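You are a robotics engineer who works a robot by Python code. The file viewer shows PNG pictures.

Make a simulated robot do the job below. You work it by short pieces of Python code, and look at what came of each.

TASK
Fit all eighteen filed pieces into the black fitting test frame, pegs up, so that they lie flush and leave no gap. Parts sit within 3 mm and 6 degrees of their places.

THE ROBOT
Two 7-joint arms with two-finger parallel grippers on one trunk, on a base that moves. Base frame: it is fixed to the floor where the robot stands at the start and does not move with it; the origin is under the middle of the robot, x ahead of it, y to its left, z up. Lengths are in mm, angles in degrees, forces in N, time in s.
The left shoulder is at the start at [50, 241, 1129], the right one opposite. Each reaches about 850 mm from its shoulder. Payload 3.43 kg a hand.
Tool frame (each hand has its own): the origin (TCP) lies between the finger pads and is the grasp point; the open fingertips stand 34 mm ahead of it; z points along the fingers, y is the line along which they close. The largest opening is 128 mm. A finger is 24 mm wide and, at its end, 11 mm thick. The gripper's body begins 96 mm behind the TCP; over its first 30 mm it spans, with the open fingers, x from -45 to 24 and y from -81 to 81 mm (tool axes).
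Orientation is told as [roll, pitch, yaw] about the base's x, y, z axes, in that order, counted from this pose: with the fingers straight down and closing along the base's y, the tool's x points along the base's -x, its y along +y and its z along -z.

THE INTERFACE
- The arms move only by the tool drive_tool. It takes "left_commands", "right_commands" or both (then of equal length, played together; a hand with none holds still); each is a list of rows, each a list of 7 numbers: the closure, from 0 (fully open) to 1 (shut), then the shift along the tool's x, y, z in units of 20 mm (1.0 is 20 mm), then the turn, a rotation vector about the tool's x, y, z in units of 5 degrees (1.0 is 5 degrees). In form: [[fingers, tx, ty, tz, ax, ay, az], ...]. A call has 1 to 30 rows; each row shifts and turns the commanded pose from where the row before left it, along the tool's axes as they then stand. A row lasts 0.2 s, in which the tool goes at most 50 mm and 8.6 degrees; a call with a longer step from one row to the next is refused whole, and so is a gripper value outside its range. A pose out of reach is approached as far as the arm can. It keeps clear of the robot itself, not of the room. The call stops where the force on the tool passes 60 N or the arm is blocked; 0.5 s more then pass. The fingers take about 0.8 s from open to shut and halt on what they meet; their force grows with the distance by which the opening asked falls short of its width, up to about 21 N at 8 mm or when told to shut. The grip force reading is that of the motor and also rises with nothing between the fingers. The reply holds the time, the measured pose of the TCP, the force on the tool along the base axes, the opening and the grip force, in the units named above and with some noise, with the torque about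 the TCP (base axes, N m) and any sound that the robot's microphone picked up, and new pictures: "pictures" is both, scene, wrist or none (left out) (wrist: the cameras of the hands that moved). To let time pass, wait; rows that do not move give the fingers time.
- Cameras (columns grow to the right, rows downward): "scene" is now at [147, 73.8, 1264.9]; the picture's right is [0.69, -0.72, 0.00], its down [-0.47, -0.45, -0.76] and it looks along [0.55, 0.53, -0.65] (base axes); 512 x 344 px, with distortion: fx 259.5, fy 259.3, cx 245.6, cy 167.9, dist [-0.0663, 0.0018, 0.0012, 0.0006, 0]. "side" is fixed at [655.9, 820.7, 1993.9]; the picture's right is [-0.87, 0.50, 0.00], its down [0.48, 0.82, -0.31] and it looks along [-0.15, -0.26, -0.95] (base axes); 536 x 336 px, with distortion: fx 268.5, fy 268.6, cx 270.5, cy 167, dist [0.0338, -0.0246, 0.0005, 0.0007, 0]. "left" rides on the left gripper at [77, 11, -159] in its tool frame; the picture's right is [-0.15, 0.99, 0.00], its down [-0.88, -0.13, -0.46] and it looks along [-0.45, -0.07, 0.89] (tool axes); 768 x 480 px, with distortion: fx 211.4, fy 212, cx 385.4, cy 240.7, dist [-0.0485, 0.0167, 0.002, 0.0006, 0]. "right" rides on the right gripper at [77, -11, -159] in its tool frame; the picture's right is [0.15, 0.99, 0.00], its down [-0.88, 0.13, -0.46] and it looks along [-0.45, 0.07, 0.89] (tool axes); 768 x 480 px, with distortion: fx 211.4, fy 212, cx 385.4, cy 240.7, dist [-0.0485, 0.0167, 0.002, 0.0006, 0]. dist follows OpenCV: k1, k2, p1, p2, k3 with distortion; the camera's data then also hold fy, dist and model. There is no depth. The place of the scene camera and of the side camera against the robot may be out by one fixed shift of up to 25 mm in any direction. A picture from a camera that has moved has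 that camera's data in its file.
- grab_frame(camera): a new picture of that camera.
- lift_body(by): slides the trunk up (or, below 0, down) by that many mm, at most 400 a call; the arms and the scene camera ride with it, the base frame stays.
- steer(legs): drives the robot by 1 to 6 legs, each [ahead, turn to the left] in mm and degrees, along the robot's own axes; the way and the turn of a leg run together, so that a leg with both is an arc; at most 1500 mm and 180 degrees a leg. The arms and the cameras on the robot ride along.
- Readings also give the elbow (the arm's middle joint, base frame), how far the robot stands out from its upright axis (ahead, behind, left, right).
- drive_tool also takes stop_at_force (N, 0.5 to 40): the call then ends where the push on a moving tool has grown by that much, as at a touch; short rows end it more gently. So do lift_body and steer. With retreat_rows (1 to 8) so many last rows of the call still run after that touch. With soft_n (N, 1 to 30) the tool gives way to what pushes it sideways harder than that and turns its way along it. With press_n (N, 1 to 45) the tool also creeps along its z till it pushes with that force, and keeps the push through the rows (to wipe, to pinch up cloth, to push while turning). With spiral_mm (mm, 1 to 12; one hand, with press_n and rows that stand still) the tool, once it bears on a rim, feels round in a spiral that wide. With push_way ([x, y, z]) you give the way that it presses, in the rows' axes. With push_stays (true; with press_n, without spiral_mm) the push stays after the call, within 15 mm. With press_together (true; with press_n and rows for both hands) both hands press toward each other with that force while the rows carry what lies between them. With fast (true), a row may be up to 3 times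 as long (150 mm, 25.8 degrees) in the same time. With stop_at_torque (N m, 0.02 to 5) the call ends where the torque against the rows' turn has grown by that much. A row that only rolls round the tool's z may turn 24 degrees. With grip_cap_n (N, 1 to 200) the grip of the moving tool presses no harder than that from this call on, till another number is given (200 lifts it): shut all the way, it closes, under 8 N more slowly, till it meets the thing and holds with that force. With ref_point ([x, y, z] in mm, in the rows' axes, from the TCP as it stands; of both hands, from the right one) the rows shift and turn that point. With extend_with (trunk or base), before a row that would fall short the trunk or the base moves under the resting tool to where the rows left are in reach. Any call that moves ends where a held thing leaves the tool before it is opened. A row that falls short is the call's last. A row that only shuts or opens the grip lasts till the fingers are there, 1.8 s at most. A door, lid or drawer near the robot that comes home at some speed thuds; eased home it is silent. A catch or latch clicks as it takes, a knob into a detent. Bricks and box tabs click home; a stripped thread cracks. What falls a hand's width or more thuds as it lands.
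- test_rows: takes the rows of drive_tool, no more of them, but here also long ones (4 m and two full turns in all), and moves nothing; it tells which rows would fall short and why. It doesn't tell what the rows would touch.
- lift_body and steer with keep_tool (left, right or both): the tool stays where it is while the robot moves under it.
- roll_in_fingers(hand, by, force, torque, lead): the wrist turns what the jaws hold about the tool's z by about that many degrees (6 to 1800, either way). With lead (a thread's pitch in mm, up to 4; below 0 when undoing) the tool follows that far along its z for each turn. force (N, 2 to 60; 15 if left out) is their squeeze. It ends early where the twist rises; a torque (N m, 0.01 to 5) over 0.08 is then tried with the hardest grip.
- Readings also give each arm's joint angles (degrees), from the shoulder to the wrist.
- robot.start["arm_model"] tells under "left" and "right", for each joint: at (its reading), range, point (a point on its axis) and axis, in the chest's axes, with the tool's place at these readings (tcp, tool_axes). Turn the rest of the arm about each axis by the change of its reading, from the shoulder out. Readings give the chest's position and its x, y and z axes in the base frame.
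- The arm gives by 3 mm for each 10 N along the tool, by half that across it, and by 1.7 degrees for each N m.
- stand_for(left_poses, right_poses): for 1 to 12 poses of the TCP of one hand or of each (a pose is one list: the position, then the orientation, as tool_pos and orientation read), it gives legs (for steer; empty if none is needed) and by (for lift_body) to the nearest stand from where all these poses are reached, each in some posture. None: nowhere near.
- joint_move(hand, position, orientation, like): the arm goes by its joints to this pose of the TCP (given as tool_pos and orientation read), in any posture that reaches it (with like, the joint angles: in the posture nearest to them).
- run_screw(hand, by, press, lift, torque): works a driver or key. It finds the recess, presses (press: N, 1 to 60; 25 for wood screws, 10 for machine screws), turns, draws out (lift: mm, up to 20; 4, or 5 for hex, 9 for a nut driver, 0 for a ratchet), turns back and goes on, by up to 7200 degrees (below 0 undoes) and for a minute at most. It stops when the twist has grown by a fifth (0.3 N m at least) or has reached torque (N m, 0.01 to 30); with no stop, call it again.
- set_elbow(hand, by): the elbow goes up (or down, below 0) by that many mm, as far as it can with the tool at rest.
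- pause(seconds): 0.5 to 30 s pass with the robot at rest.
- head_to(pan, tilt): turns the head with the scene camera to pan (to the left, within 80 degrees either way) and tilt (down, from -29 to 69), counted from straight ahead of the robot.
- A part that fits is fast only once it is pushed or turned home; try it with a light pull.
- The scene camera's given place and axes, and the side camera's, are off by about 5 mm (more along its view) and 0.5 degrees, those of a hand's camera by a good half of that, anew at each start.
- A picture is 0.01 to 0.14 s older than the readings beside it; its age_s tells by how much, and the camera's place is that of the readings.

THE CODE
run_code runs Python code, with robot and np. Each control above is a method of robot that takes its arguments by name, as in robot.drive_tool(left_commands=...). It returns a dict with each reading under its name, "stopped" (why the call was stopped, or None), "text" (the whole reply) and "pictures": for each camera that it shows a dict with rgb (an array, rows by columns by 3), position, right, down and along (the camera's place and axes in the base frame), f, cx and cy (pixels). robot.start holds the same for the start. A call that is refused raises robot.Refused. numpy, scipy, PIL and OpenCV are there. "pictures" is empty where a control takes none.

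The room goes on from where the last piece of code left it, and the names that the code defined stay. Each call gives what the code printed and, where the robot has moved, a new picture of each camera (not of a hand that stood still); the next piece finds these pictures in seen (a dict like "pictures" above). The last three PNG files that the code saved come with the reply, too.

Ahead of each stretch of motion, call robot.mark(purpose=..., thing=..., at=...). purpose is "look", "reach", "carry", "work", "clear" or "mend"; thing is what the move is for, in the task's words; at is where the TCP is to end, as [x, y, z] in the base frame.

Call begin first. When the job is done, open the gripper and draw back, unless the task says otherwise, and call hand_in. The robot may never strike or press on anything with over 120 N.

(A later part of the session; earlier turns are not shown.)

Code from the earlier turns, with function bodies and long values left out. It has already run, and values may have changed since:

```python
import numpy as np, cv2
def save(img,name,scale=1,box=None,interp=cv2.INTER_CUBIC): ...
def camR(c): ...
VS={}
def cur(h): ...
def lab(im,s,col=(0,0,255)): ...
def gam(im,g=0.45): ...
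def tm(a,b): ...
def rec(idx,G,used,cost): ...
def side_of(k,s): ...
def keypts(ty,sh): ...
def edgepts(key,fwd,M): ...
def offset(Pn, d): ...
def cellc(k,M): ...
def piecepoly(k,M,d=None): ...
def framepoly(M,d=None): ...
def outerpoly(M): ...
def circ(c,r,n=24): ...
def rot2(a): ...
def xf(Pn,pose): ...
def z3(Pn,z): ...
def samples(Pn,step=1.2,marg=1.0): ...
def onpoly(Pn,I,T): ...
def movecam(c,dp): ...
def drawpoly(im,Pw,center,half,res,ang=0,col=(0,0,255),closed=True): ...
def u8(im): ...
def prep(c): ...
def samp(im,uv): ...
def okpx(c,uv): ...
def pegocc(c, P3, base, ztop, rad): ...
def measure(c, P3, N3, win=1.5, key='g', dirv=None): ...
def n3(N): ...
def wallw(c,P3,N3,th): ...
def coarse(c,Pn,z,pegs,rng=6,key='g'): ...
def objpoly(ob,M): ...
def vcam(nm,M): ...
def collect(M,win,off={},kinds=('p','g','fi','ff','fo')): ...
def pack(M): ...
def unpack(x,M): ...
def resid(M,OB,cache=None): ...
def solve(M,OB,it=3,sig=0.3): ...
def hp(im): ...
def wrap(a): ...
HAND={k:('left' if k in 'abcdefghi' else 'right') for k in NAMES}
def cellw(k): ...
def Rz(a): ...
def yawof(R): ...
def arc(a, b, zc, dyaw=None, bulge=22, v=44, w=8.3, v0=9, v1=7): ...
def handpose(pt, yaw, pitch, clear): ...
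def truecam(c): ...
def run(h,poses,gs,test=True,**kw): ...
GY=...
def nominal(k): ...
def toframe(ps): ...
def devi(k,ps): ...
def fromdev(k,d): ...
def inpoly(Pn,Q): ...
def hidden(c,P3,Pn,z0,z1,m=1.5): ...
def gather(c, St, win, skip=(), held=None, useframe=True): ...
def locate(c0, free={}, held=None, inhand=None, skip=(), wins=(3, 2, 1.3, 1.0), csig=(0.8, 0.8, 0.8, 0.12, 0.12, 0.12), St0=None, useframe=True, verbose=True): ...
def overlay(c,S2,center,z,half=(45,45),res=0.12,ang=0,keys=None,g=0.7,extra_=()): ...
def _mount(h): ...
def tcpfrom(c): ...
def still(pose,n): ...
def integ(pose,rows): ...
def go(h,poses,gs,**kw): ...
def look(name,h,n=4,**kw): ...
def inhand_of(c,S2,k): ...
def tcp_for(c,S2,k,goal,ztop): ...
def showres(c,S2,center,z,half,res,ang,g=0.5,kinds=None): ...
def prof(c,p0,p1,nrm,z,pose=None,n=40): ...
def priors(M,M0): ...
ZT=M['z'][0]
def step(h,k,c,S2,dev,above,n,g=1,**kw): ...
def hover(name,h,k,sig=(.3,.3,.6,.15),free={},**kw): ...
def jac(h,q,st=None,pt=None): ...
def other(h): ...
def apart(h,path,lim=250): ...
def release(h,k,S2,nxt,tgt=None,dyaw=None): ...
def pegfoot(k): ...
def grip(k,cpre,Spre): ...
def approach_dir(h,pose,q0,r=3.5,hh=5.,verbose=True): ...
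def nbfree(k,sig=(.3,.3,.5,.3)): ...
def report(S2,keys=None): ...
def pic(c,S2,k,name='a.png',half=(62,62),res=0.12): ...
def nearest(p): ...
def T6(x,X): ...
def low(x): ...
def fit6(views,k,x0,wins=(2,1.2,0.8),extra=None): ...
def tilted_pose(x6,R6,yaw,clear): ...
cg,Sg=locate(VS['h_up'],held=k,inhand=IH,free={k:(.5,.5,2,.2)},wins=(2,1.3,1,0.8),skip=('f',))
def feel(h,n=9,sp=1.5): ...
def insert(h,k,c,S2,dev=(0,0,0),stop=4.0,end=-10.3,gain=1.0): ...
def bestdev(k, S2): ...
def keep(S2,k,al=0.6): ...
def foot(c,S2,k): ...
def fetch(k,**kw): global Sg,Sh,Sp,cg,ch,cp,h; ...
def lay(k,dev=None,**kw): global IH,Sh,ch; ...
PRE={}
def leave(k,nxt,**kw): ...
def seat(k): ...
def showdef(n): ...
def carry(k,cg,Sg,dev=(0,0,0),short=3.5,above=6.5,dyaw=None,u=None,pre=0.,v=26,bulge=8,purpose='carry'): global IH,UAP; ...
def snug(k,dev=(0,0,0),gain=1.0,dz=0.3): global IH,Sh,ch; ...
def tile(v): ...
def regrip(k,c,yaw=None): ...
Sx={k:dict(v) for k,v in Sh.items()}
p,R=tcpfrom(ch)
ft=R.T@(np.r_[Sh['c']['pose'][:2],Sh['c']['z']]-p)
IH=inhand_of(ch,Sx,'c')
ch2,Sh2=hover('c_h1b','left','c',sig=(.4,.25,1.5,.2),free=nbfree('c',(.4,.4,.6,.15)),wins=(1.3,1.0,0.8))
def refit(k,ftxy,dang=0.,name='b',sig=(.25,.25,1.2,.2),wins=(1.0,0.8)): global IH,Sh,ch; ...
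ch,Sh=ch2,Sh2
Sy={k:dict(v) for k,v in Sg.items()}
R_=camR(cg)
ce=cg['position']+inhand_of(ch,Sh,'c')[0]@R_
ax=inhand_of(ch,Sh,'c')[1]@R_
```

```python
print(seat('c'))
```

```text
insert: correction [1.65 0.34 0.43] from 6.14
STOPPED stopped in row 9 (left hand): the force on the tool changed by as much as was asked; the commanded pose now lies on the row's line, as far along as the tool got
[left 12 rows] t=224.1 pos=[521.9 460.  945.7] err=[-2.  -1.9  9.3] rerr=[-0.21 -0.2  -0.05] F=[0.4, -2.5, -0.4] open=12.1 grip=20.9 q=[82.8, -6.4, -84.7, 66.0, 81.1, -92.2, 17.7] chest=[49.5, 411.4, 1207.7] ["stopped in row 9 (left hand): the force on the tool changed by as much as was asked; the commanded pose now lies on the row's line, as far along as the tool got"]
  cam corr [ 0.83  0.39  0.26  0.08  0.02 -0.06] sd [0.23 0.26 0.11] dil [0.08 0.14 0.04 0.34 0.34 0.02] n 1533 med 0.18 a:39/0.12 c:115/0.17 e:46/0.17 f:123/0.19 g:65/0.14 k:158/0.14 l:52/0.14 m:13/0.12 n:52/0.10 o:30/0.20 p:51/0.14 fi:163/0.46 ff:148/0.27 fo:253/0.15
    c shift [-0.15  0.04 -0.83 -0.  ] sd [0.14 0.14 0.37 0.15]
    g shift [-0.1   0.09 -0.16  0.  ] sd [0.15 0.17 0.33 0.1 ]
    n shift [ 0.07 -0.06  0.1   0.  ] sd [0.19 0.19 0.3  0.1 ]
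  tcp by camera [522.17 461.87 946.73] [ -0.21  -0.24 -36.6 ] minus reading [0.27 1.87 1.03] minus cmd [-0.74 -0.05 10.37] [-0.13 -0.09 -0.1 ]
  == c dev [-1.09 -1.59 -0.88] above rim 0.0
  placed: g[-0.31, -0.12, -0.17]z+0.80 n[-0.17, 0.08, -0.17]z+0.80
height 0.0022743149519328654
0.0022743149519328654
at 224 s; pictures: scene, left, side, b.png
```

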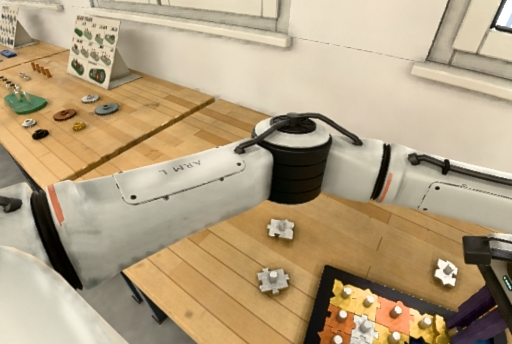

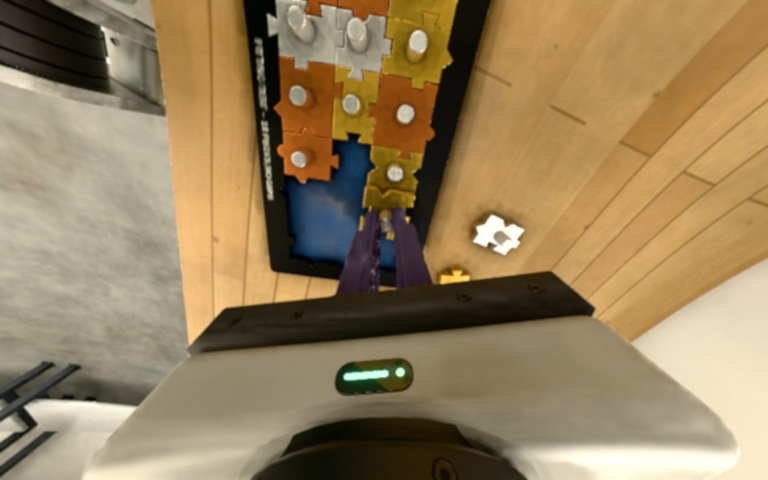

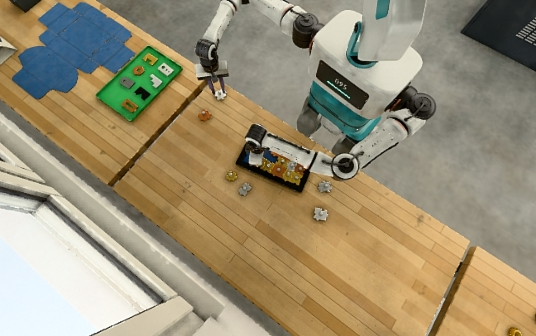

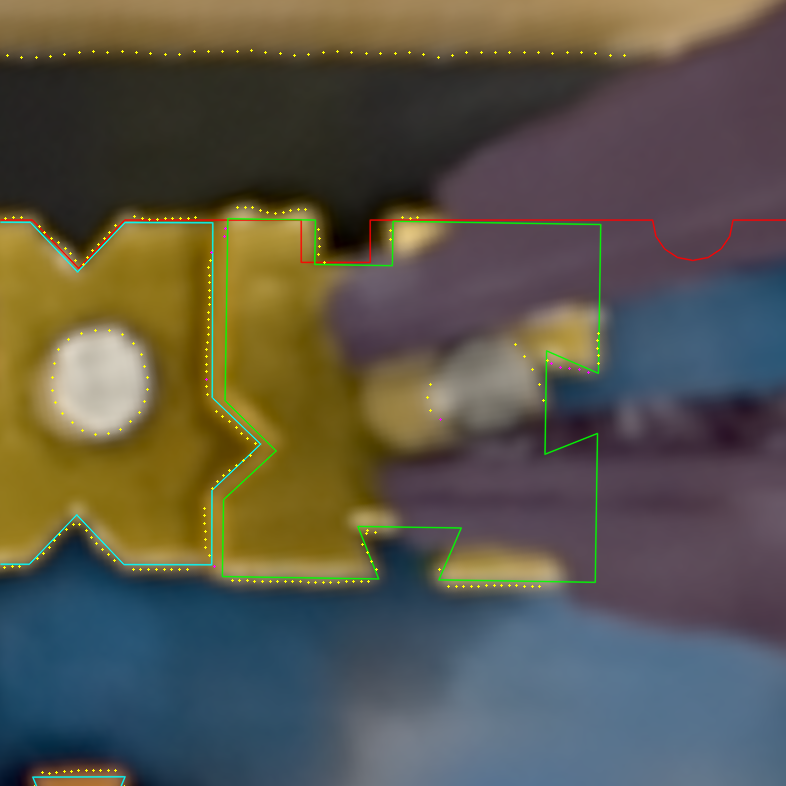

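```python
print(lay('c',stop=8))
```

```text
insert: correction [0.97 1.54 0.88] from 0.0
[left 9 rows] t=226.1 pos=[523.6 461.9 937.3] err=[-0.4 -0.1  0.9] rerr=[-0.22 -0.16  0.22] F=[-1.4, -0.1, 2.5] open=12.1 grip=21.5 q=[81.9, -6.6, -85.1, 65.3, 80.4, -91.4, 18.2] chest=[49.2, 411.4, 1207.9] []
  cam corr [ 0.21  0.98 -0.51  0.12  0.07  0.04] sd [0.23 0.24 0.11] dil [0.05 0.21 0.07 0.27 0.46 0.03] n 1515 med 0.21 a:30/0.10 c:115/0.35 e:46/0.22 f:123/0.17 g:112/0.24 k:156/0.14 l:14/0.13 m:10/0.29 n:52/0.17 o:30/0.21 p:51/0.15 fi:165/0.51 ff:153/0.17 fo:245/0.13
    c shift [-0.08  0.   -0.71  0.01] sd [0.14 0.18 0.4  0.15]
    g shift [-0.02 -0.04 -0.37  0.01] sd [0.14 0.16 0.3  0.1 ]
    n shift [ 0.03 -0.11 -0.03  0.  ] sd [0.19 0.19 0.3  0.1 ]
  tcp by camera [523.46 462.04 937.98] [ -0.22  -0.33 -35.54] minus reading [-0.14  0.14  0.68] minus cmd [-0.54 -0.    1.55] [-0.06 -0.07  0.18]
  == c dev [-0.43 -0.55 -0.53] above rim -8.74
  placed: g[-0.24, -0.15, -0.48]z+0.81 n[-0.1, 0.04, -0.24]z+0.80
-8.74274388267088
at 226 s; pictures: scene, left, side, b.png
```

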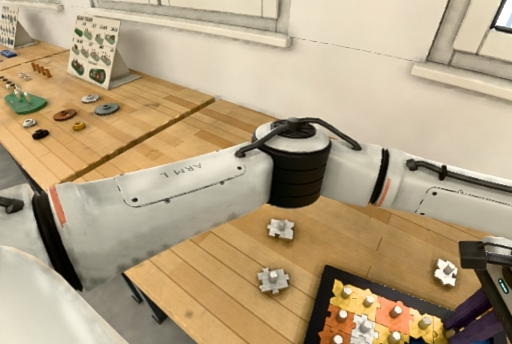

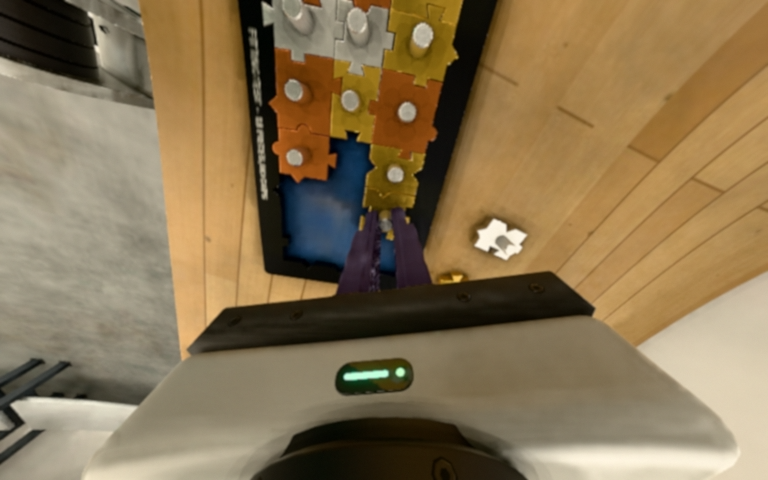

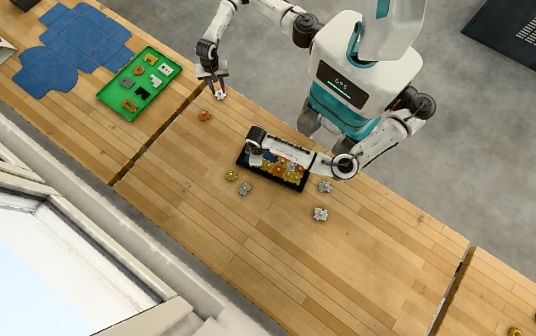

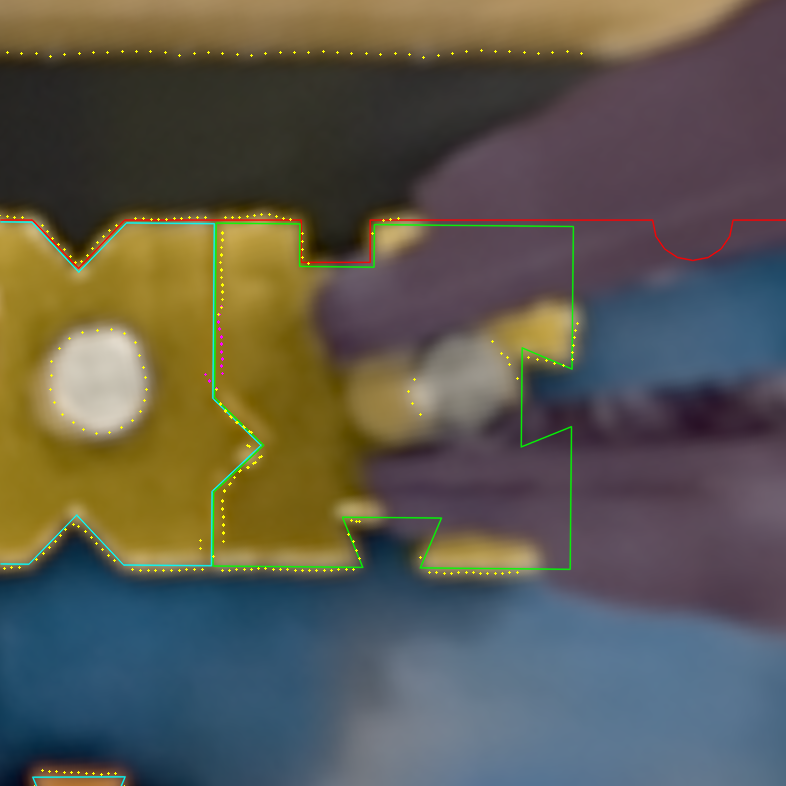

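```python
GY['d']=(-140,0)
leave('c','d')
PRE['r']=look('r_pre2','right',free={'r':(1,1,2,.01)}); foot(*PRE['r'],'r')
fetch('r')
```

```text
[left 1 rows] t=227.6 pos=[523.7 462.  937.3] err=[-0.2 -0.   0.5] rerr=[-0.12 -0.2   0.18] F=[0.0, -0.4, -0.8] open=21.5 grip=0.1 q=[81.9, -6.5, -85.1, 65.4, 80.3, -91.4, 18.4] chest=[49.5, 411.5, 1207.8] []
[left 16 rows] t=231.1 pos=[407.4 776.6 945.3] err=[-2.2 -1.7 -2. ] rerr=[0.  0.  0.1] F=[0.2, 0.2, -0.6] open=34.5 grip=0.1 q=[81.9, 51.4, -84.7, 104.8, 84.9, -90.3, -104.3] chest=[49.6, 411.6, 1207.8] []
  cam corr [-0.06 -0.38  0.65 -0.12 -0.02 -0.05] sd [0.5  0.55 0.58] dil [0.   0.   0.   0.16] n 304 med 0.2 b:13/0.26 d:118/0.10 g:19/0.59 m:48/0.26 n:52/0.19 o:30/0.12
    d shift [-0.19 -0.3  -0.07  0.  ] sd [0.4  0.43 0.5  0.01]
  tcp by camera [408.1  777.16 944.74] [   0.15   -0.02 -139.88] minus reading [ 0.7   0.56 -0.56] minus cmd [-1.49 -1.14 -2.54] [-0.13 -0.08  0.12]
  peg foot in tool axes [ 1.55  0.06 53.46]
  cam corr [-0.25  0.32 -0.41  0.02  0.04  0.01] sd [0.45 0.42 0.53] dil [ 0.  0.  0. -0.] n 346 med 0.18 q:176/0.23 r:122/0.10
    r shift [-0.45 -0.5   0.01  0.  ] sd [0.35 0.3  0.36 0.01]
  tcp by camera [520.52  69.49 945.3 ] [  -0.03    0.29 -110.02] minus reading [-0.78  1.79 -0.6 ] minus cmd [ 0.36  1.1  -1.84] [ 0.21 -0.04  0.01]
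  peg foot in tool axes [-2.3  -0.03 54.01]
[right 5 rows] t=232.9 pos=[519.8  65.5 929. ] err=[ 0.7 -2.3  1. ] rerr=[-0.09  0.03  0.02] F=[-1.0, 0.8, 0.2] open=12.5 grip=21.4 q=[85.0, 92.0, -93.2, 111.6, -92.9, 82.4, -32.6] chest=[49.5, 411.5, 1207.8] []
  cam corr [-0.03 -0.15  0.41 -0.02 -0.02  0.02] sd [0.43 0.4  0.5 ] dil [0.   0.   0.   0.01] n 332 med 0.19 q:176/0.20 r:123/0.15
    r shift [ 1.03 -0.1   0.08  0.  ] sd [0.34 0.32 0.39 0.01]
  tcp by camera [519.92  67.25 928.15] [   0.04    0.05 -110.07] minus reading [ 0.12  1.75 -0.85] minus cmd [ 1.09  0.28 -1.21] [ 0.19 -0.08 -0.04]
  peg foot in tool axes [ 0.51  0.72 36.87]
  approach [0.57 0.82] frame axes [-0.32  0.95] q [  95.   33. -100.   95.  -86.   82.  -25.] dq [-0.54 -0.65 -0.21 -0.93 -0.34 -0.46] margin [16.9  2.4  8.7  2.3  8.7 28.2] dz [-0.09 -0.01 -0.05 -0.01 -0.09 -0.1 ]
[right 18 rows] t=236.9 pos=[548.8 421.6 951.9] err=[0.7 0.5 0.1] rerr=[ 0.11  0.17 -0.08] F=[-0.1, 0.0, -1.4] open=12.5 grip=20.5 q=[86.7, 33.4, -89.6, 95.1, -92.7, 88.8, -24.9] chest=[50.3, 410.0, 1210.2] []
  cam corr [-0.55  0.11 -0.38 -0.01  0.06  0.07] sd [0.23 0.26 0.09] dil [0.15 0.37 0.1  0.2  0.27 0.08] n 1728 med 0.18 a:36/0.16 c:154/0.14 e:46/0.19 f:123/0.33 g:68/0.11 k:168/0.18 l:144/0.11 n:49/0.18 p:51/0.26 r:118/0.09 fi:185/0.36 ff:134/0.15 fo:252/0.09
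    r shift [-0.12  0.14 -0.17  0.01] sd [0.14 0.16 0.36 0.2 ]
    c shift [ 0.07  0.75 -0.11 -0.01] sd [0.12 0.14 0.25 0.15]
    g shift [ 0.08  0.16 -0.    0.  ] sd [0.14 0.16 0.3  0.15]
  tcp by camera [547.73 421.59 951.45] [ -0.12   0.26 -75.78] minus reading [-1.07 -0.01 -0.45] minus cmd [-0.33  0.5  -0.38] [0.17 0.2  0.04]
  == r dev [-0.14 -2.39 -0.13] above rim 5.63
  placed: c[-0.99, -0.04, -0.65]z+0.79 g[-0.32, 0.02, -0.33]z+0.80
  peg foot in tool axes [ 0.68  0.64 36.86]
  aim [-0.4  -0.02  0.  ]
at 237 s; pictures: scene, right, left, side, a.png
```

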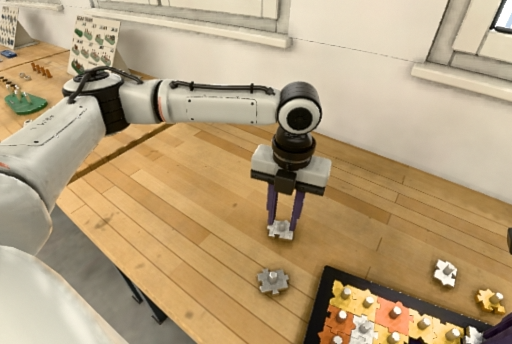

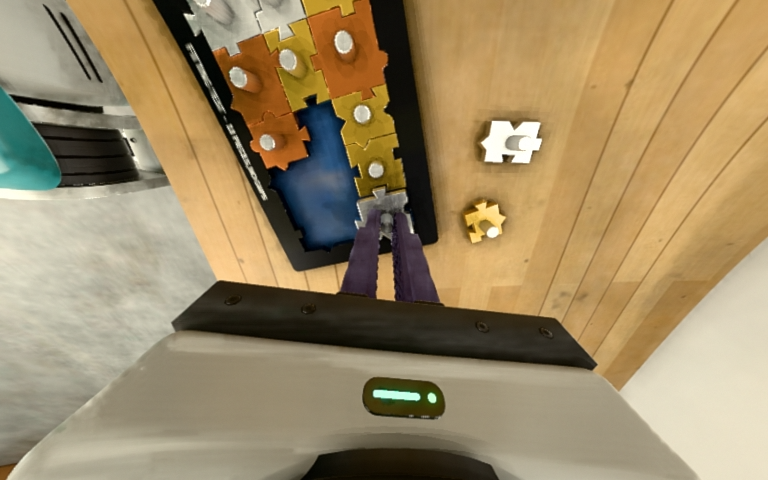

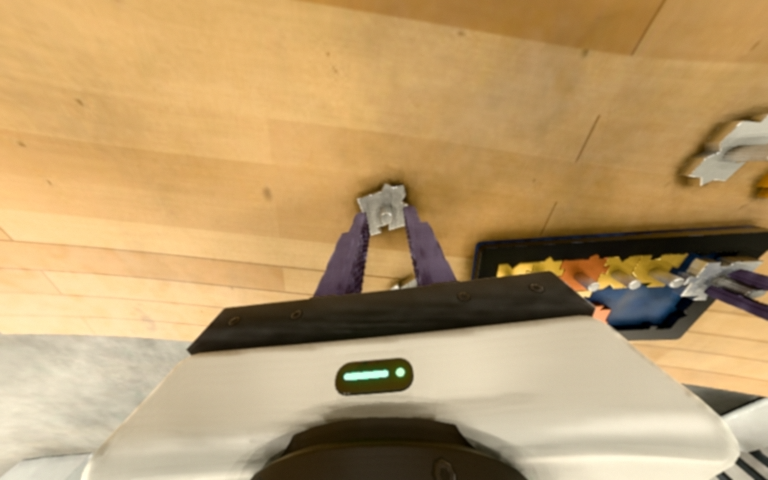

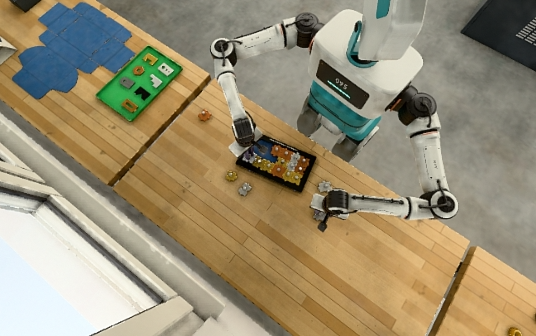

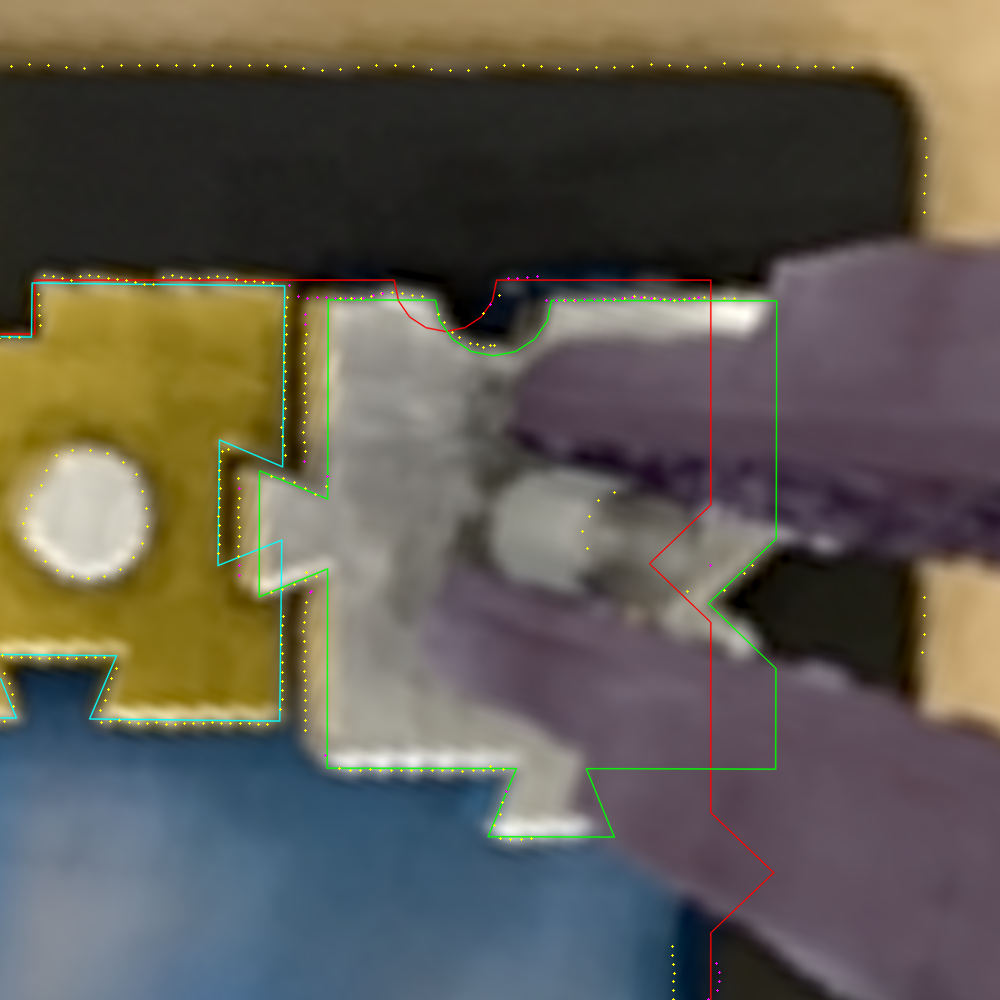

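```python
print(seat('r'))
```

```text
insert: correction [-0.26  2.37  0.13] from 5.63
[right 12 rows] t=239.5 pos=[550.7 422.8 937.2] err=[ 1.2 -0.4  1.7] rerr=[-0.15 -0.06 -0.25] F=[-1.1, -0.7, 1.3] open=12.5 grip=20.6 q=[85.3, 32.9, -90.3, 94.2, -94.1, 87.4, -25.2] chest=[50.0, 410.0, 1210.2] []
  cam corr [-1.89 -0.72  0.13  0.01  0.09  0.  ] sd [0.22 0.24 0.09] dil [0.2  0.44 0.11 0.21 0.36 0.06] n 1721 med 0.19 a:25/0.11 c:170/0.17 e:46/0.25 f:123/0.38 g:68/0.07 k:168/0.12 l:143/0.13 n:43/0.39 p:45/0.32 r:117/0.14 fi:189/0.37 ff:137/0.15 fo:246/0.14
    r shift [ 0.13 -0.08  0.03  0.02] sd [0.12 0.14 0.36 0.15]
    c shift [0.43 0.01 0.15 0.01] sd [0.11 0.12 0.24 0.1 ]
    g shift [ 0.03  0.07 -0.11  0.  ] sd [0.13 0.14 0.27 0.1 ]
  tcp by camera [549.5  423.11 935.99] [ -0.08   0.17 -75.82] minus reading [-1.2   0.31 -1.21] minus cmd [-0.28  0.32  0.18] [ 0.04  0.1  -0.14]
  == r dev [-0.11 -0.01 -0.14] above rim -9.81
  placed: c[-0.52, 0.11, -0.45]z+0.81 g[-0.33, 0.03, -0.44]z+0.80
height -9.807155081523547
-9.807155081523547
at 240 s; pictures: scene, right, side, b.png
```

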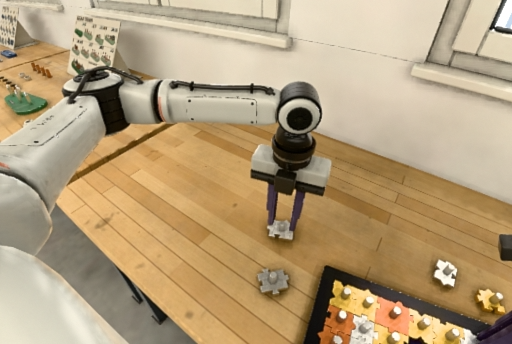

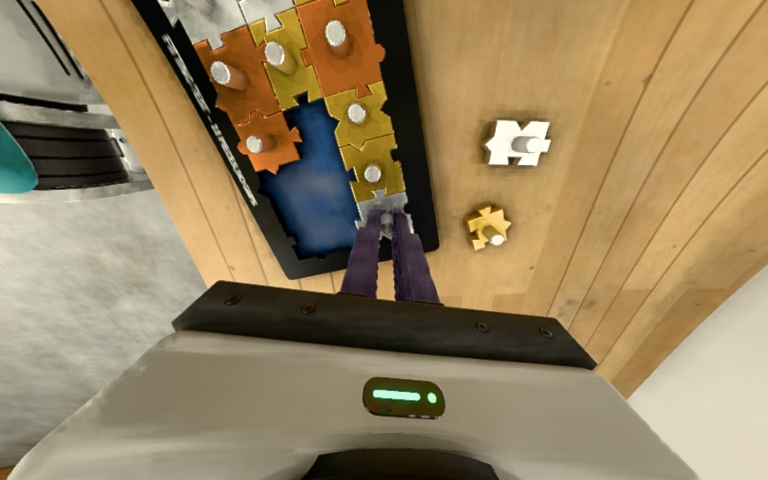

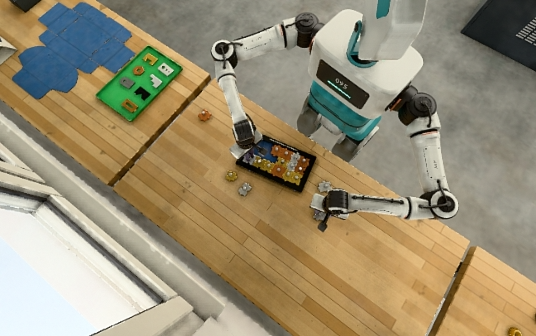

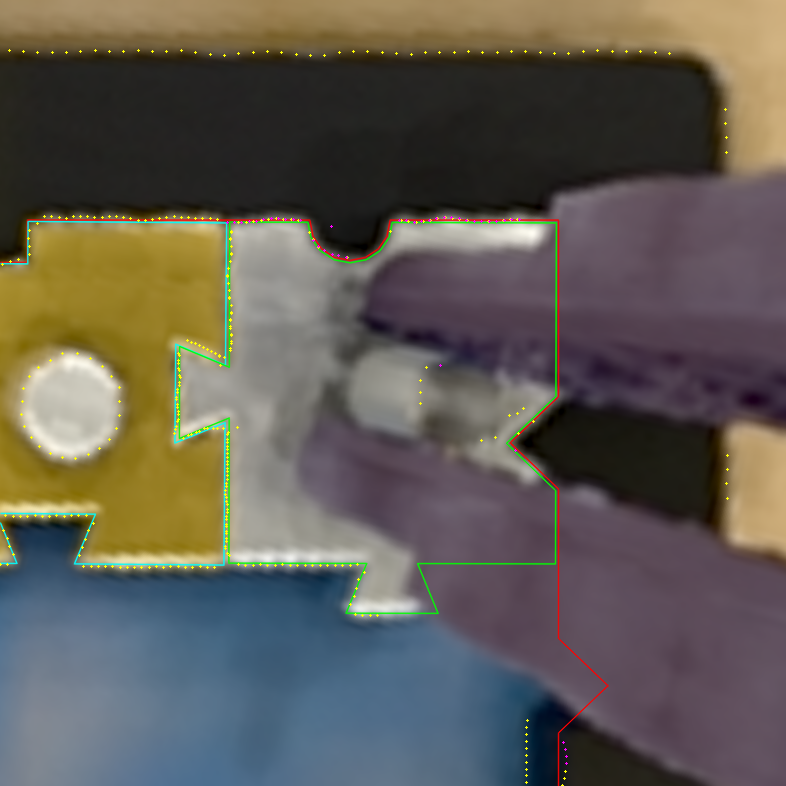

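```python
GY['l']=(-62,0)
leave('r','l')
fetch('l')
```

```text
[right 1 rows] t=240.3 pos=[550.4 422.1 935.7] err=[ 0.7 -0.8 -0.2] rerr=[-0.04  0.07 -0.19] F=[0.2, 0.5, -1.0] open=21.3 grip=0.1 q=[85.2, 32.9, -90.4, 94.2, -94.2, 87.3, -25.2] chest=[50.1, 409.9, 1210.1] []
[right 7 rows] t=242.1 pos=[656.4 453.1 947.5] err=[0.5 1.8 0.2] rerr=[-0.09 -0.05  0.1 ] F=[-0.1, 0.0, -0.1] open=34.3 grip=0.2 q=[86.7, 18.6, -89.1, 59.1, -92.8, 88.3, -60.0] chest=[50.1, 409.9, 1210.2] []
  cam corr [-1.7  -0.31  1.04  0.1  -0.05  0.01] sd [0.22 0.26 0.17] dil [0.32 0.68 0.09 0.17] n 1362 med 0.21 c:97/0.14 e:46/0.41 f:104/0.73 g:62/0.12 k:168/0.16 l:119/0.18 n:9/0.46 r:143/0.19 fi:173/0.50 ff:141/0.10 fo:156/0.09
    l shift [-0.3  -0.11  0.33  0.  ] sd [0.19 0.18 0.51 0.01]
  tcp by camera [654.99 453.19 946.87] [  0.13   0.07 -61.92] minus reading [-1.41  0.09 -0.63] minus cmd [-0.93  1.93 -0.41] [ 0.13 -0.08  0.08]
  peg foot in tool axes [-2.16 -0.54 55.59]
[right 5 rows] t=244.3 pos=[656.7 450.3 928.6] err=[ 1.7 -0.5  0.6] rerr=[-0.08 -0.27 -0.08] F=[-0.7, -1.0, 0.1] open=12.2 grip=21.3 q=[85.0, 18.9, -89.7, 59.0, -93.6, 86.4, -60.2] chest=[50.1, 409.9, 1210.1] []
  cam corr [-1.63  0.23  0.46  0.27 -0.15  0.08] sd [0.19 0.23 0.14] dil [0.38 0.8  0.01 0.21] n 1224 med 0.21 c:94/0.26 f:101/0.74 g:60/0.28 k:168/0.12 l:73/0.17 r:143/0.18 fi:173/0.33 ff:141/0.11 fo:149/0.11
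    l shift [0.61 0.23 0.28 0.  ] sd [0.29 0.25 0.84 0.01]
  tcp by camera [655.98 449.89 928.22] [  0.35   0.01 -61.99] minus reading [-0.72 -0.41 -0.38] minus cmd [ 0.31  0.55 -0.07] [ 0.27 -0.37 -0.02]
  peg foot in tool axes [ 1.2   0.69 36.95]
  approach [0.34 0.94] frame axes [-0.56  0.83] q [ 90.  26. -94. 106. -92.  86. -12.] dq [-0.48 -0.63 -0.35 -0.85 -0.52 -0.43] margin [65.6  2.3 26.5  2.3 22.6 69.4] dz [-0.09 -0.01 -0.07 -0.01 -0.11 -0.09]
[right 13 rows] t=247.3 pos=[462.  469.6 950.1] err=[ 1.5  0.1 -1.8] rerr=[-0.09  0.23  0.27] F=[0.4, 0.4, -0.8] open=12.2 grip=21.0 q=[86.7, 26.1, -90.5, 105.7, -93.6, 88.9, -12.5] chest=[50.2, 409.9, 1210.6] []
  cam corr [-0.85 -0.2   2.02 -0.08  0.    0.05] sd [0.22 0.26 0.11] dil [ 0.15  0.07 -0.03  0.25 -0.02 -0.05  0.   -0.02  0.    0.01  0.05] n 1494 med 0.15 a:43/0.06 c:52/0.07 e:31/0.17 f:53/0.07 g:48/0.12 h:80/0.11 i:31/0.10 k:144/0.23 l:72/0.15 m:82/0.13 n:52/0.06 o:30/0.19 p:50/0.09 r:54/0.20 fi:40/2.29 ff:39/0.11 fo:266/0.10
    l shift [-0.05 -0.1  -0.23  0.01] sd [0.27 0.23 0.81 0.2 ]
    c shift [-0.02  0.06 -0.06 -0.  ] sd [0.27 0.26 0.38 0.15]
    e shift [-0.05  0.13  0.11 -0.  ] sd [0.26 0.26 0.51 0.15]
    f shift [ 0.05  0.15 -0.22 -0.01] sd [0.19 0.26 0.43 0.15]
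    g shift [-0.06  0.23 -0.11 -0.01] sd [0.24 0.2  0.42 0.15]
    j shift [ 0.03 -0.02  0.   -0.  ] sd [0.27 0.28 0.6  0.15]
    n shift [-0.03  0.12 -0.11 -0.  ] sd [0.22 0.21 0.31 0.15]
    p shift [ 0.06  0.15 -0.05 -0.01] sd [0.23 0.24 0.34 0.15]
  tcp by camera [461.24 469.14 950.35] [  0.13  -0.01 -70.27] minus reading [-0.76 -0.46  0.25] minus cmd [ 0.71 -0.34 -1.56] [-0.09  0.2   0.19]
  == l dev [ 2.1  -1.94 -0.03] above rim 4.45
  placed: c[-0.68, -0.01, -0.57]z+0.80 e[-0.44, 0.21, 0.61]z+0.80 f[-0.07, -0.28, -0.04]z+0.79 g[-0.54, 0.09, -0.51]z+0.79 j[0.15, -0.18, -0.02]z+0.80 n[-0.25, 0.1, -0.34]z+0.80 p[-0.16, -0.42, -0.05]z+0.79
  peg foot in tool axes [ 1.13  0.6  36.93]
  aim [-0.24 -0.03  0.  ]
at 247 s; pictures: scene, right, side, a.png
```

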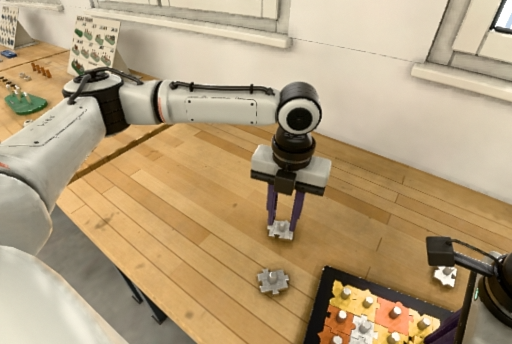

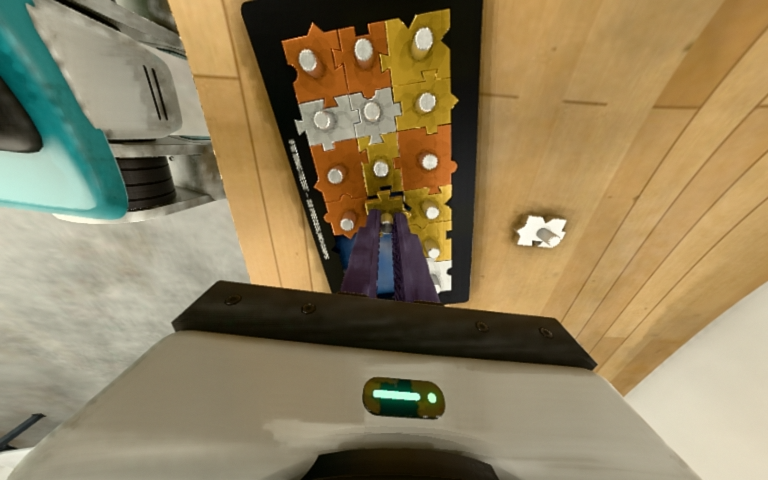

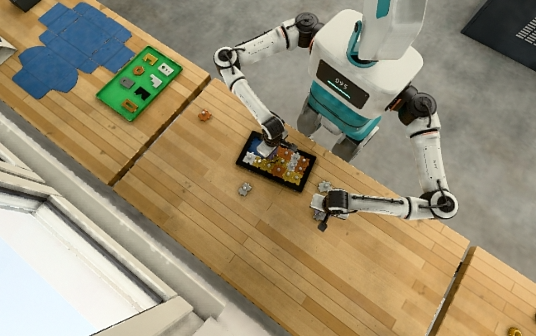

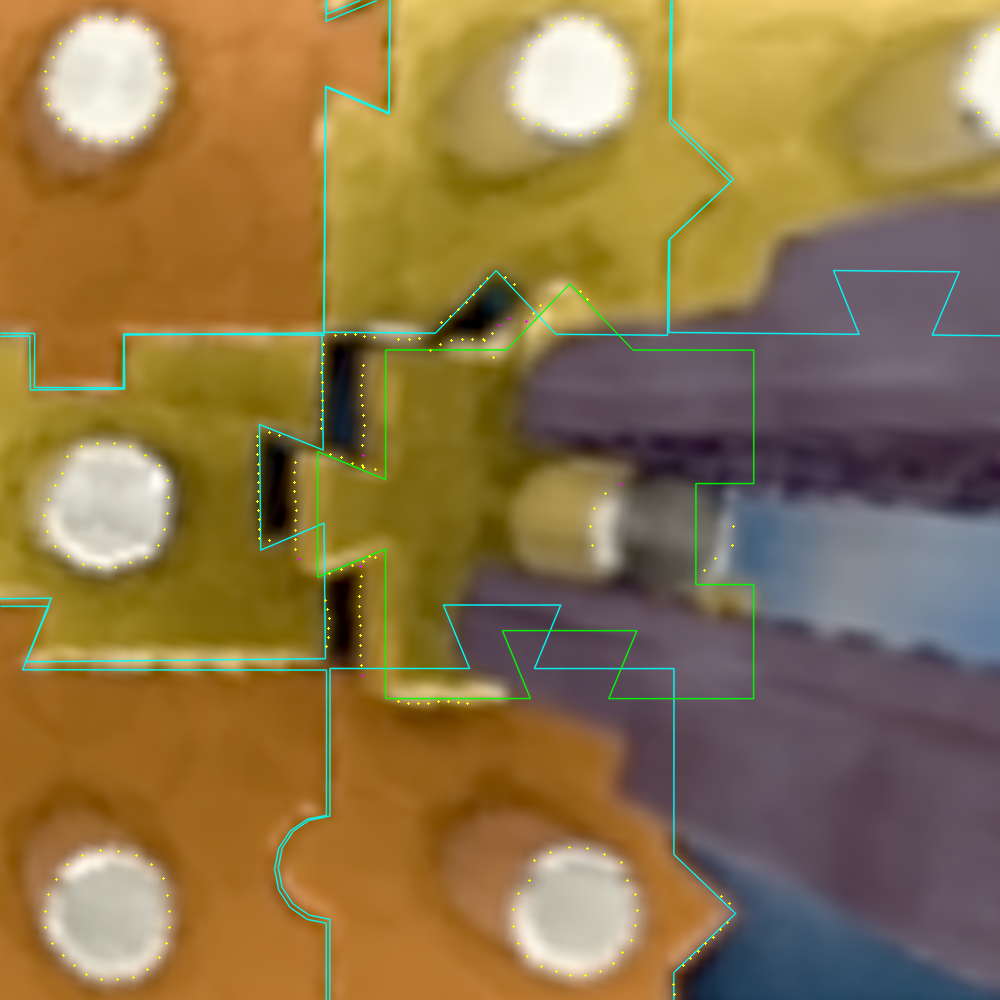

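```python
print(seat('l'))
```

```text
insert: correction [-2.34  1.91  0.03] from 4.45
[right 12 rows] t=250.0 pos=[461.3 470.  937.1] err=[-0.1 -2.2  1.5] rerr=[-0.    0.03  0.04] F=[0.8, 0.0, 0.2] open=12.2 grip=20.9 q=[85.3, 25.6, -91.5, 105.1, -95.1, 87.7, -12.5] chest=[50.2, 409.9, 1210.6] []
  cam corr [-1.25  0.36 -0.07  0.01  0.04  0.03] sd [0.2  0.24 0.1 ] dil [ 0.13  0.12 -0.02  0.07 -0.02  0.16  0.04  0.09  0.   -0.03  0.  ] n 1477 med 0.21 a:43/0.14 c:52/0.05 e:46/0.82 f:62/0.09 g:55/0.22 h:80/0.13 i:31/0.22 k:143/0.28 l:70/0.68 m:75/0.17 n:52/0.14 o:30/0.14 p:50/0.09 r:53/0.25 fi:38/0.70 ff:27/0.20 fo:252/0.14
    l shift [-0.02 -0.07  0.17  0.01] sd [0.2  0.19 0.59 0.15]
    c shift [-0.03  0.    0.13 -0.  ] sd [0.23 0.21 0.34 0.1 ]
    e shift [ 0.03 -0.17  0.08  0.01] sd [0.24 0.23 0.48 0.1 ]
    f shift [-0.28 -0.06 -0.25  0.  ] sd [0.16 0.21 0.37 0.1 ]
    g shift [-0.03  0.08  0.07 -0.  ] sd [0.21 0.21 0.38 0.1 ]
    j shift [ 0.05  0.01 -0.   -0.  ] sd [0.23 0.25 0.5  0.1 ]
    n shift [ 0.   -0.04  0.14 -0.  ] sd [0.2 0.2 0.3 0.1]
    p shift [ 0.08  0.08  0.06 -0.  ] sd [0.19 0.21 0.31 0.1 ]
  tcp by camera [460.55 471.61 936.02] [  0.16   0.03 -70.3 ] minus reading [-0.75  1.61 -1.08] minus cmd [-0.37 -0.82 -0.74] [-0.02  0.13  0.09]
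  == l dev [-0.28 -1.08  0.11] above rim -9.86
  placed: c[-0.68, -0.04, -0.41]z+0.80 e[-0.23, 0.12, 0.65]z+0.81 f[-0.15, -0.59, -0.2]z+0.80 g[-0.53, 0.08, -0.39]z+0.80 j[0.17, -0.14, -0.02]z+0.80 n[-0.17, 0.06, -0.15]z+0.80 p[-0.15, -0.36, 0.03]z+0.80
height -9.861675338735381
-9.861675338735381
at 250 s; pictures: scene, right, side, b.png
```

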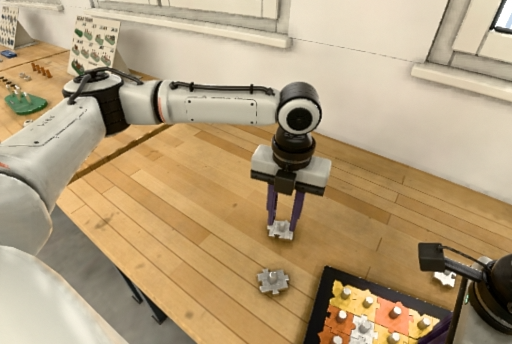

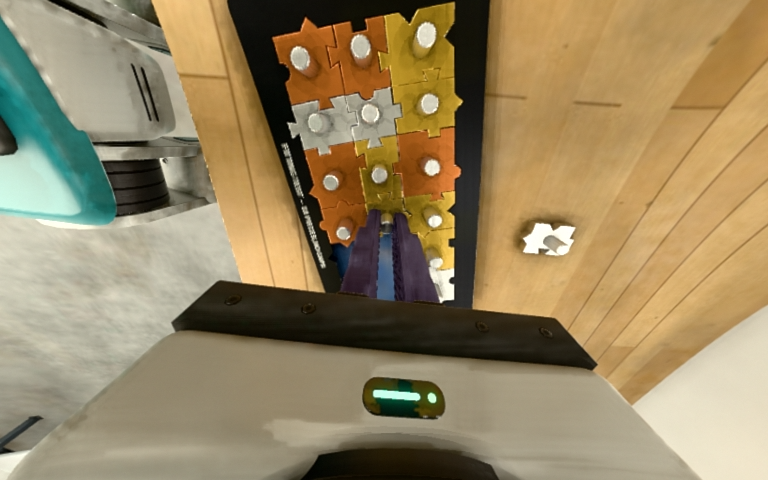

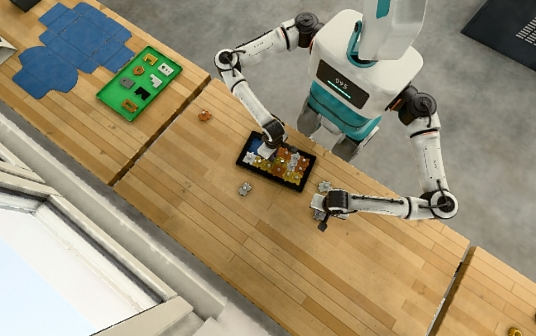

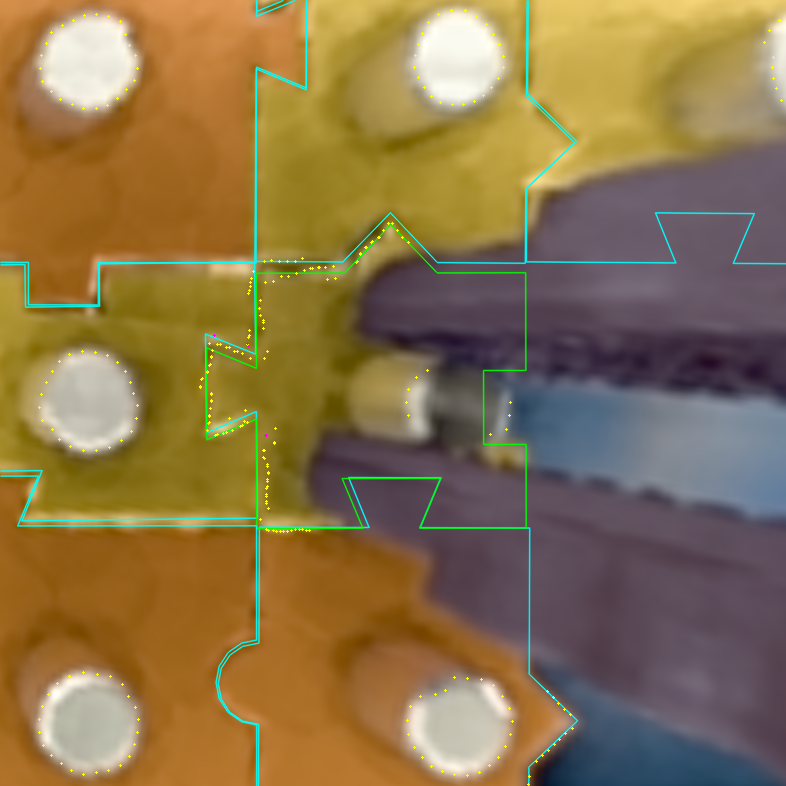

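```python
leave('l','q')
PRE['d']=look('d_pre2','left',free={'d':(1,1,2,.01)}); foot(*PRE['d'],'d')
fetch('d')
```

```text
[right 1 rows] t=250.8 pos=[461.4 470.6 934.3] err=[ 0.6 -1.6 -2.3] rerr=[-0.07  0.15  0.16] F=[-0.9, 0.4, 0.7] open=22.0 grip=0.0 q=[85.2, 25.6, -91.6, 105.1, -95.3, 87.6, -12.5] chest=[50.1, 409.9, 1210.6] []
[right 14 rows] t=254.1 pos=[631.2 129.2 948.9] err=[ 0.4 -1.4  1.6] rerr=[ 0.09 -0.21 -0.1 ] F=[-0.2, -0.2, 0.3] open=34.2 grip=0.2 q=[84.3, 68.8, -87.4, 88.0, -92.1, 87.1, -103.1] chest=[49.1, 408.7, 1210.4] []
  cam corr [ 0.15  0.09  0.1   0.   -0.02  0.01] sd [0.66 0.65 0.76] dil [0.   0.   0.   0.03] n 154 med 0.4 q:130/0.42
    q shift [-0.23 -0.14 -0.83 -0.  ] sd [0.71 0.69 0.56 0.01]
  tcp by camera [631.39 130.07 947.7 ] [  0.08  -0.14 -40.06] minus reading [ 0.19  0.87 -1.2 ] minus cmd [ 0.59 -0.5   0.42] [-0.03 -0.16 -0.06]
  peg foot in tool axes [ 0.99 -0.33 56.42]
  cam corr [ 0.01 -0.2   0.5  -0.1  -0.03 -0.06] sd [0.5  0.53 0.56] dil [0.   0.   0.   0.19] n 318 med 0.17 b:18/0.09 d:121/0.09 g:24/0.48 m:49/0.17 n:52/0.22 o:30/0.12
    d shift [-0.18 -0.3   0.06  0.  ] sd [0.38 0.41 0.48 0.01]
  tcp by camera [407.95 776.69 945.69] [   0.09   -0.01 -139.8 ] minus reading [0.75 0.09 1.19] minus cmd [-1.27 -1.32 -0.96] [-0.04 -0.03  0.17]
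  peg foot in tool axes [ 1.96 -0.13 54.41]
[left 5 rows] t=255.9 pos=[410.5 777.  928.1] err=[ 0.7 -0.5  0.1] rerr=[-0.06  0.08 -0.  ] F=[-0.1, -0.1, -0.6] open=12.2 grip=21.2 q=[78.8, 50.8, -84.2, 103.9, 82.5, -88.9, -104.6] chest=[49.1, 408.6, 1210.4] []
  cam corr [-0.03  0.07 -0.22  0.01 -0.   -0.  ] sd [0.75 0.75 0.75] dil [0.   0.   0.   0.26] n 116 med 0.19 d:104/0.17
    d shift [ 0.16 -0.46  0.18  0.  ] sd [0.87 0.86 0.49 0.01]
  tcp by camera [409.87 777.03 928.64] [   0.02   -0.05 -139.69] minus reading [-0.63  0.03  0.54] minus cmd [-0.88 -1.49 -0.06] [-0.07  0.    0.24]
  peg foot in tool axes [ 0.13 -0.59 37.36]
  approach [ 0.64 -0.77] frame axes [1.   0.07] q [ 87.  -7. -90.  80.  87. -90.  96.] dq [-0.45 -0.66 -0.41 -1.11 -0.37  0.45] margin [62.3  2.3 50.7  2.3 43.3 48.7] dz [-0.09 -0.   -0.08 -0.01 -0.08  0.09]
[left 25 rows] t=261.3 pos=[455.4 417.3 950.8] err=[ 1.6  0.7 -1.5] rerr=[ 0.41  0.04 -0.09] F=[0.0, -0.2, -2.1] open=12.2 grip=20.5 q=[80.6, -7.6, -84.7, 79.9, 79.5, -95.2, 95.7] chest=[49.4, 407.8, 1212.9] []
  cam corr [ 0.25  0.22  0.4   0.04  0.09 -0.07] sd [0.27 0.18 0.19] dil [-0.14  0.11 -0.12 -0.04  0.11  0.17  0.    0.14] n 1442 med 0.18 a:43/0.49 b:164/0.13 c:21/0.11 d:98/0.33 f:38/0.16 g:8/0.16 h:70/0.50 i:19/0.12 m:49/0.08 n:35/0.10 o:22/0.05 p:51/0.16 fi:142/1.61 ff:58/0.23 fo:303/0.10
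    d shift [ 0.08  0.29 -4.16  0.01] sd [0.24 0.2  0.64 0.2 ]
    c shift [-0.09 -0.02 -0.06 -0.01] sd [0.36 0.36 0.58 0.15]
    f shift [-0.24 -0.06 -0.07 -0.  ] sd [0.25 0.27 0.52 0.15]
    l shift [ 0.02  0.   -0.    0.  ] sd [0.35 0.35 0.6  0.15]
    p shift [-0.06 -0.14 -0.06 -0.01] sd [0.24 0.26 0.42 0.15]
  tcp by camera [454.44 417.77 951.09] [ 0.47 -0.05 26.66] minus reading [-0.96  0.47  0.29] minus cmd [ 0.67  1.16 -1.23] [ 0.4   0.2  -0.13]
  == d dev [-3.51  1.34 -4.29] above rim 4.77
  placed: c[-0.71, -0.11, -0.52]z+0.79 f[-0.19, -0.72, -0.17]z+0.80 l[-0.27, -1.06, 0.11]z+0.80 p[-0.07, -0.54, -0.05]z+0.79
  peg foot in tool axes [-0.07 -0.36 37.35]
  aim [-0.08 -0.29  0.  ]
at 261 s; pictures: scene, right, left, side, a.png
```

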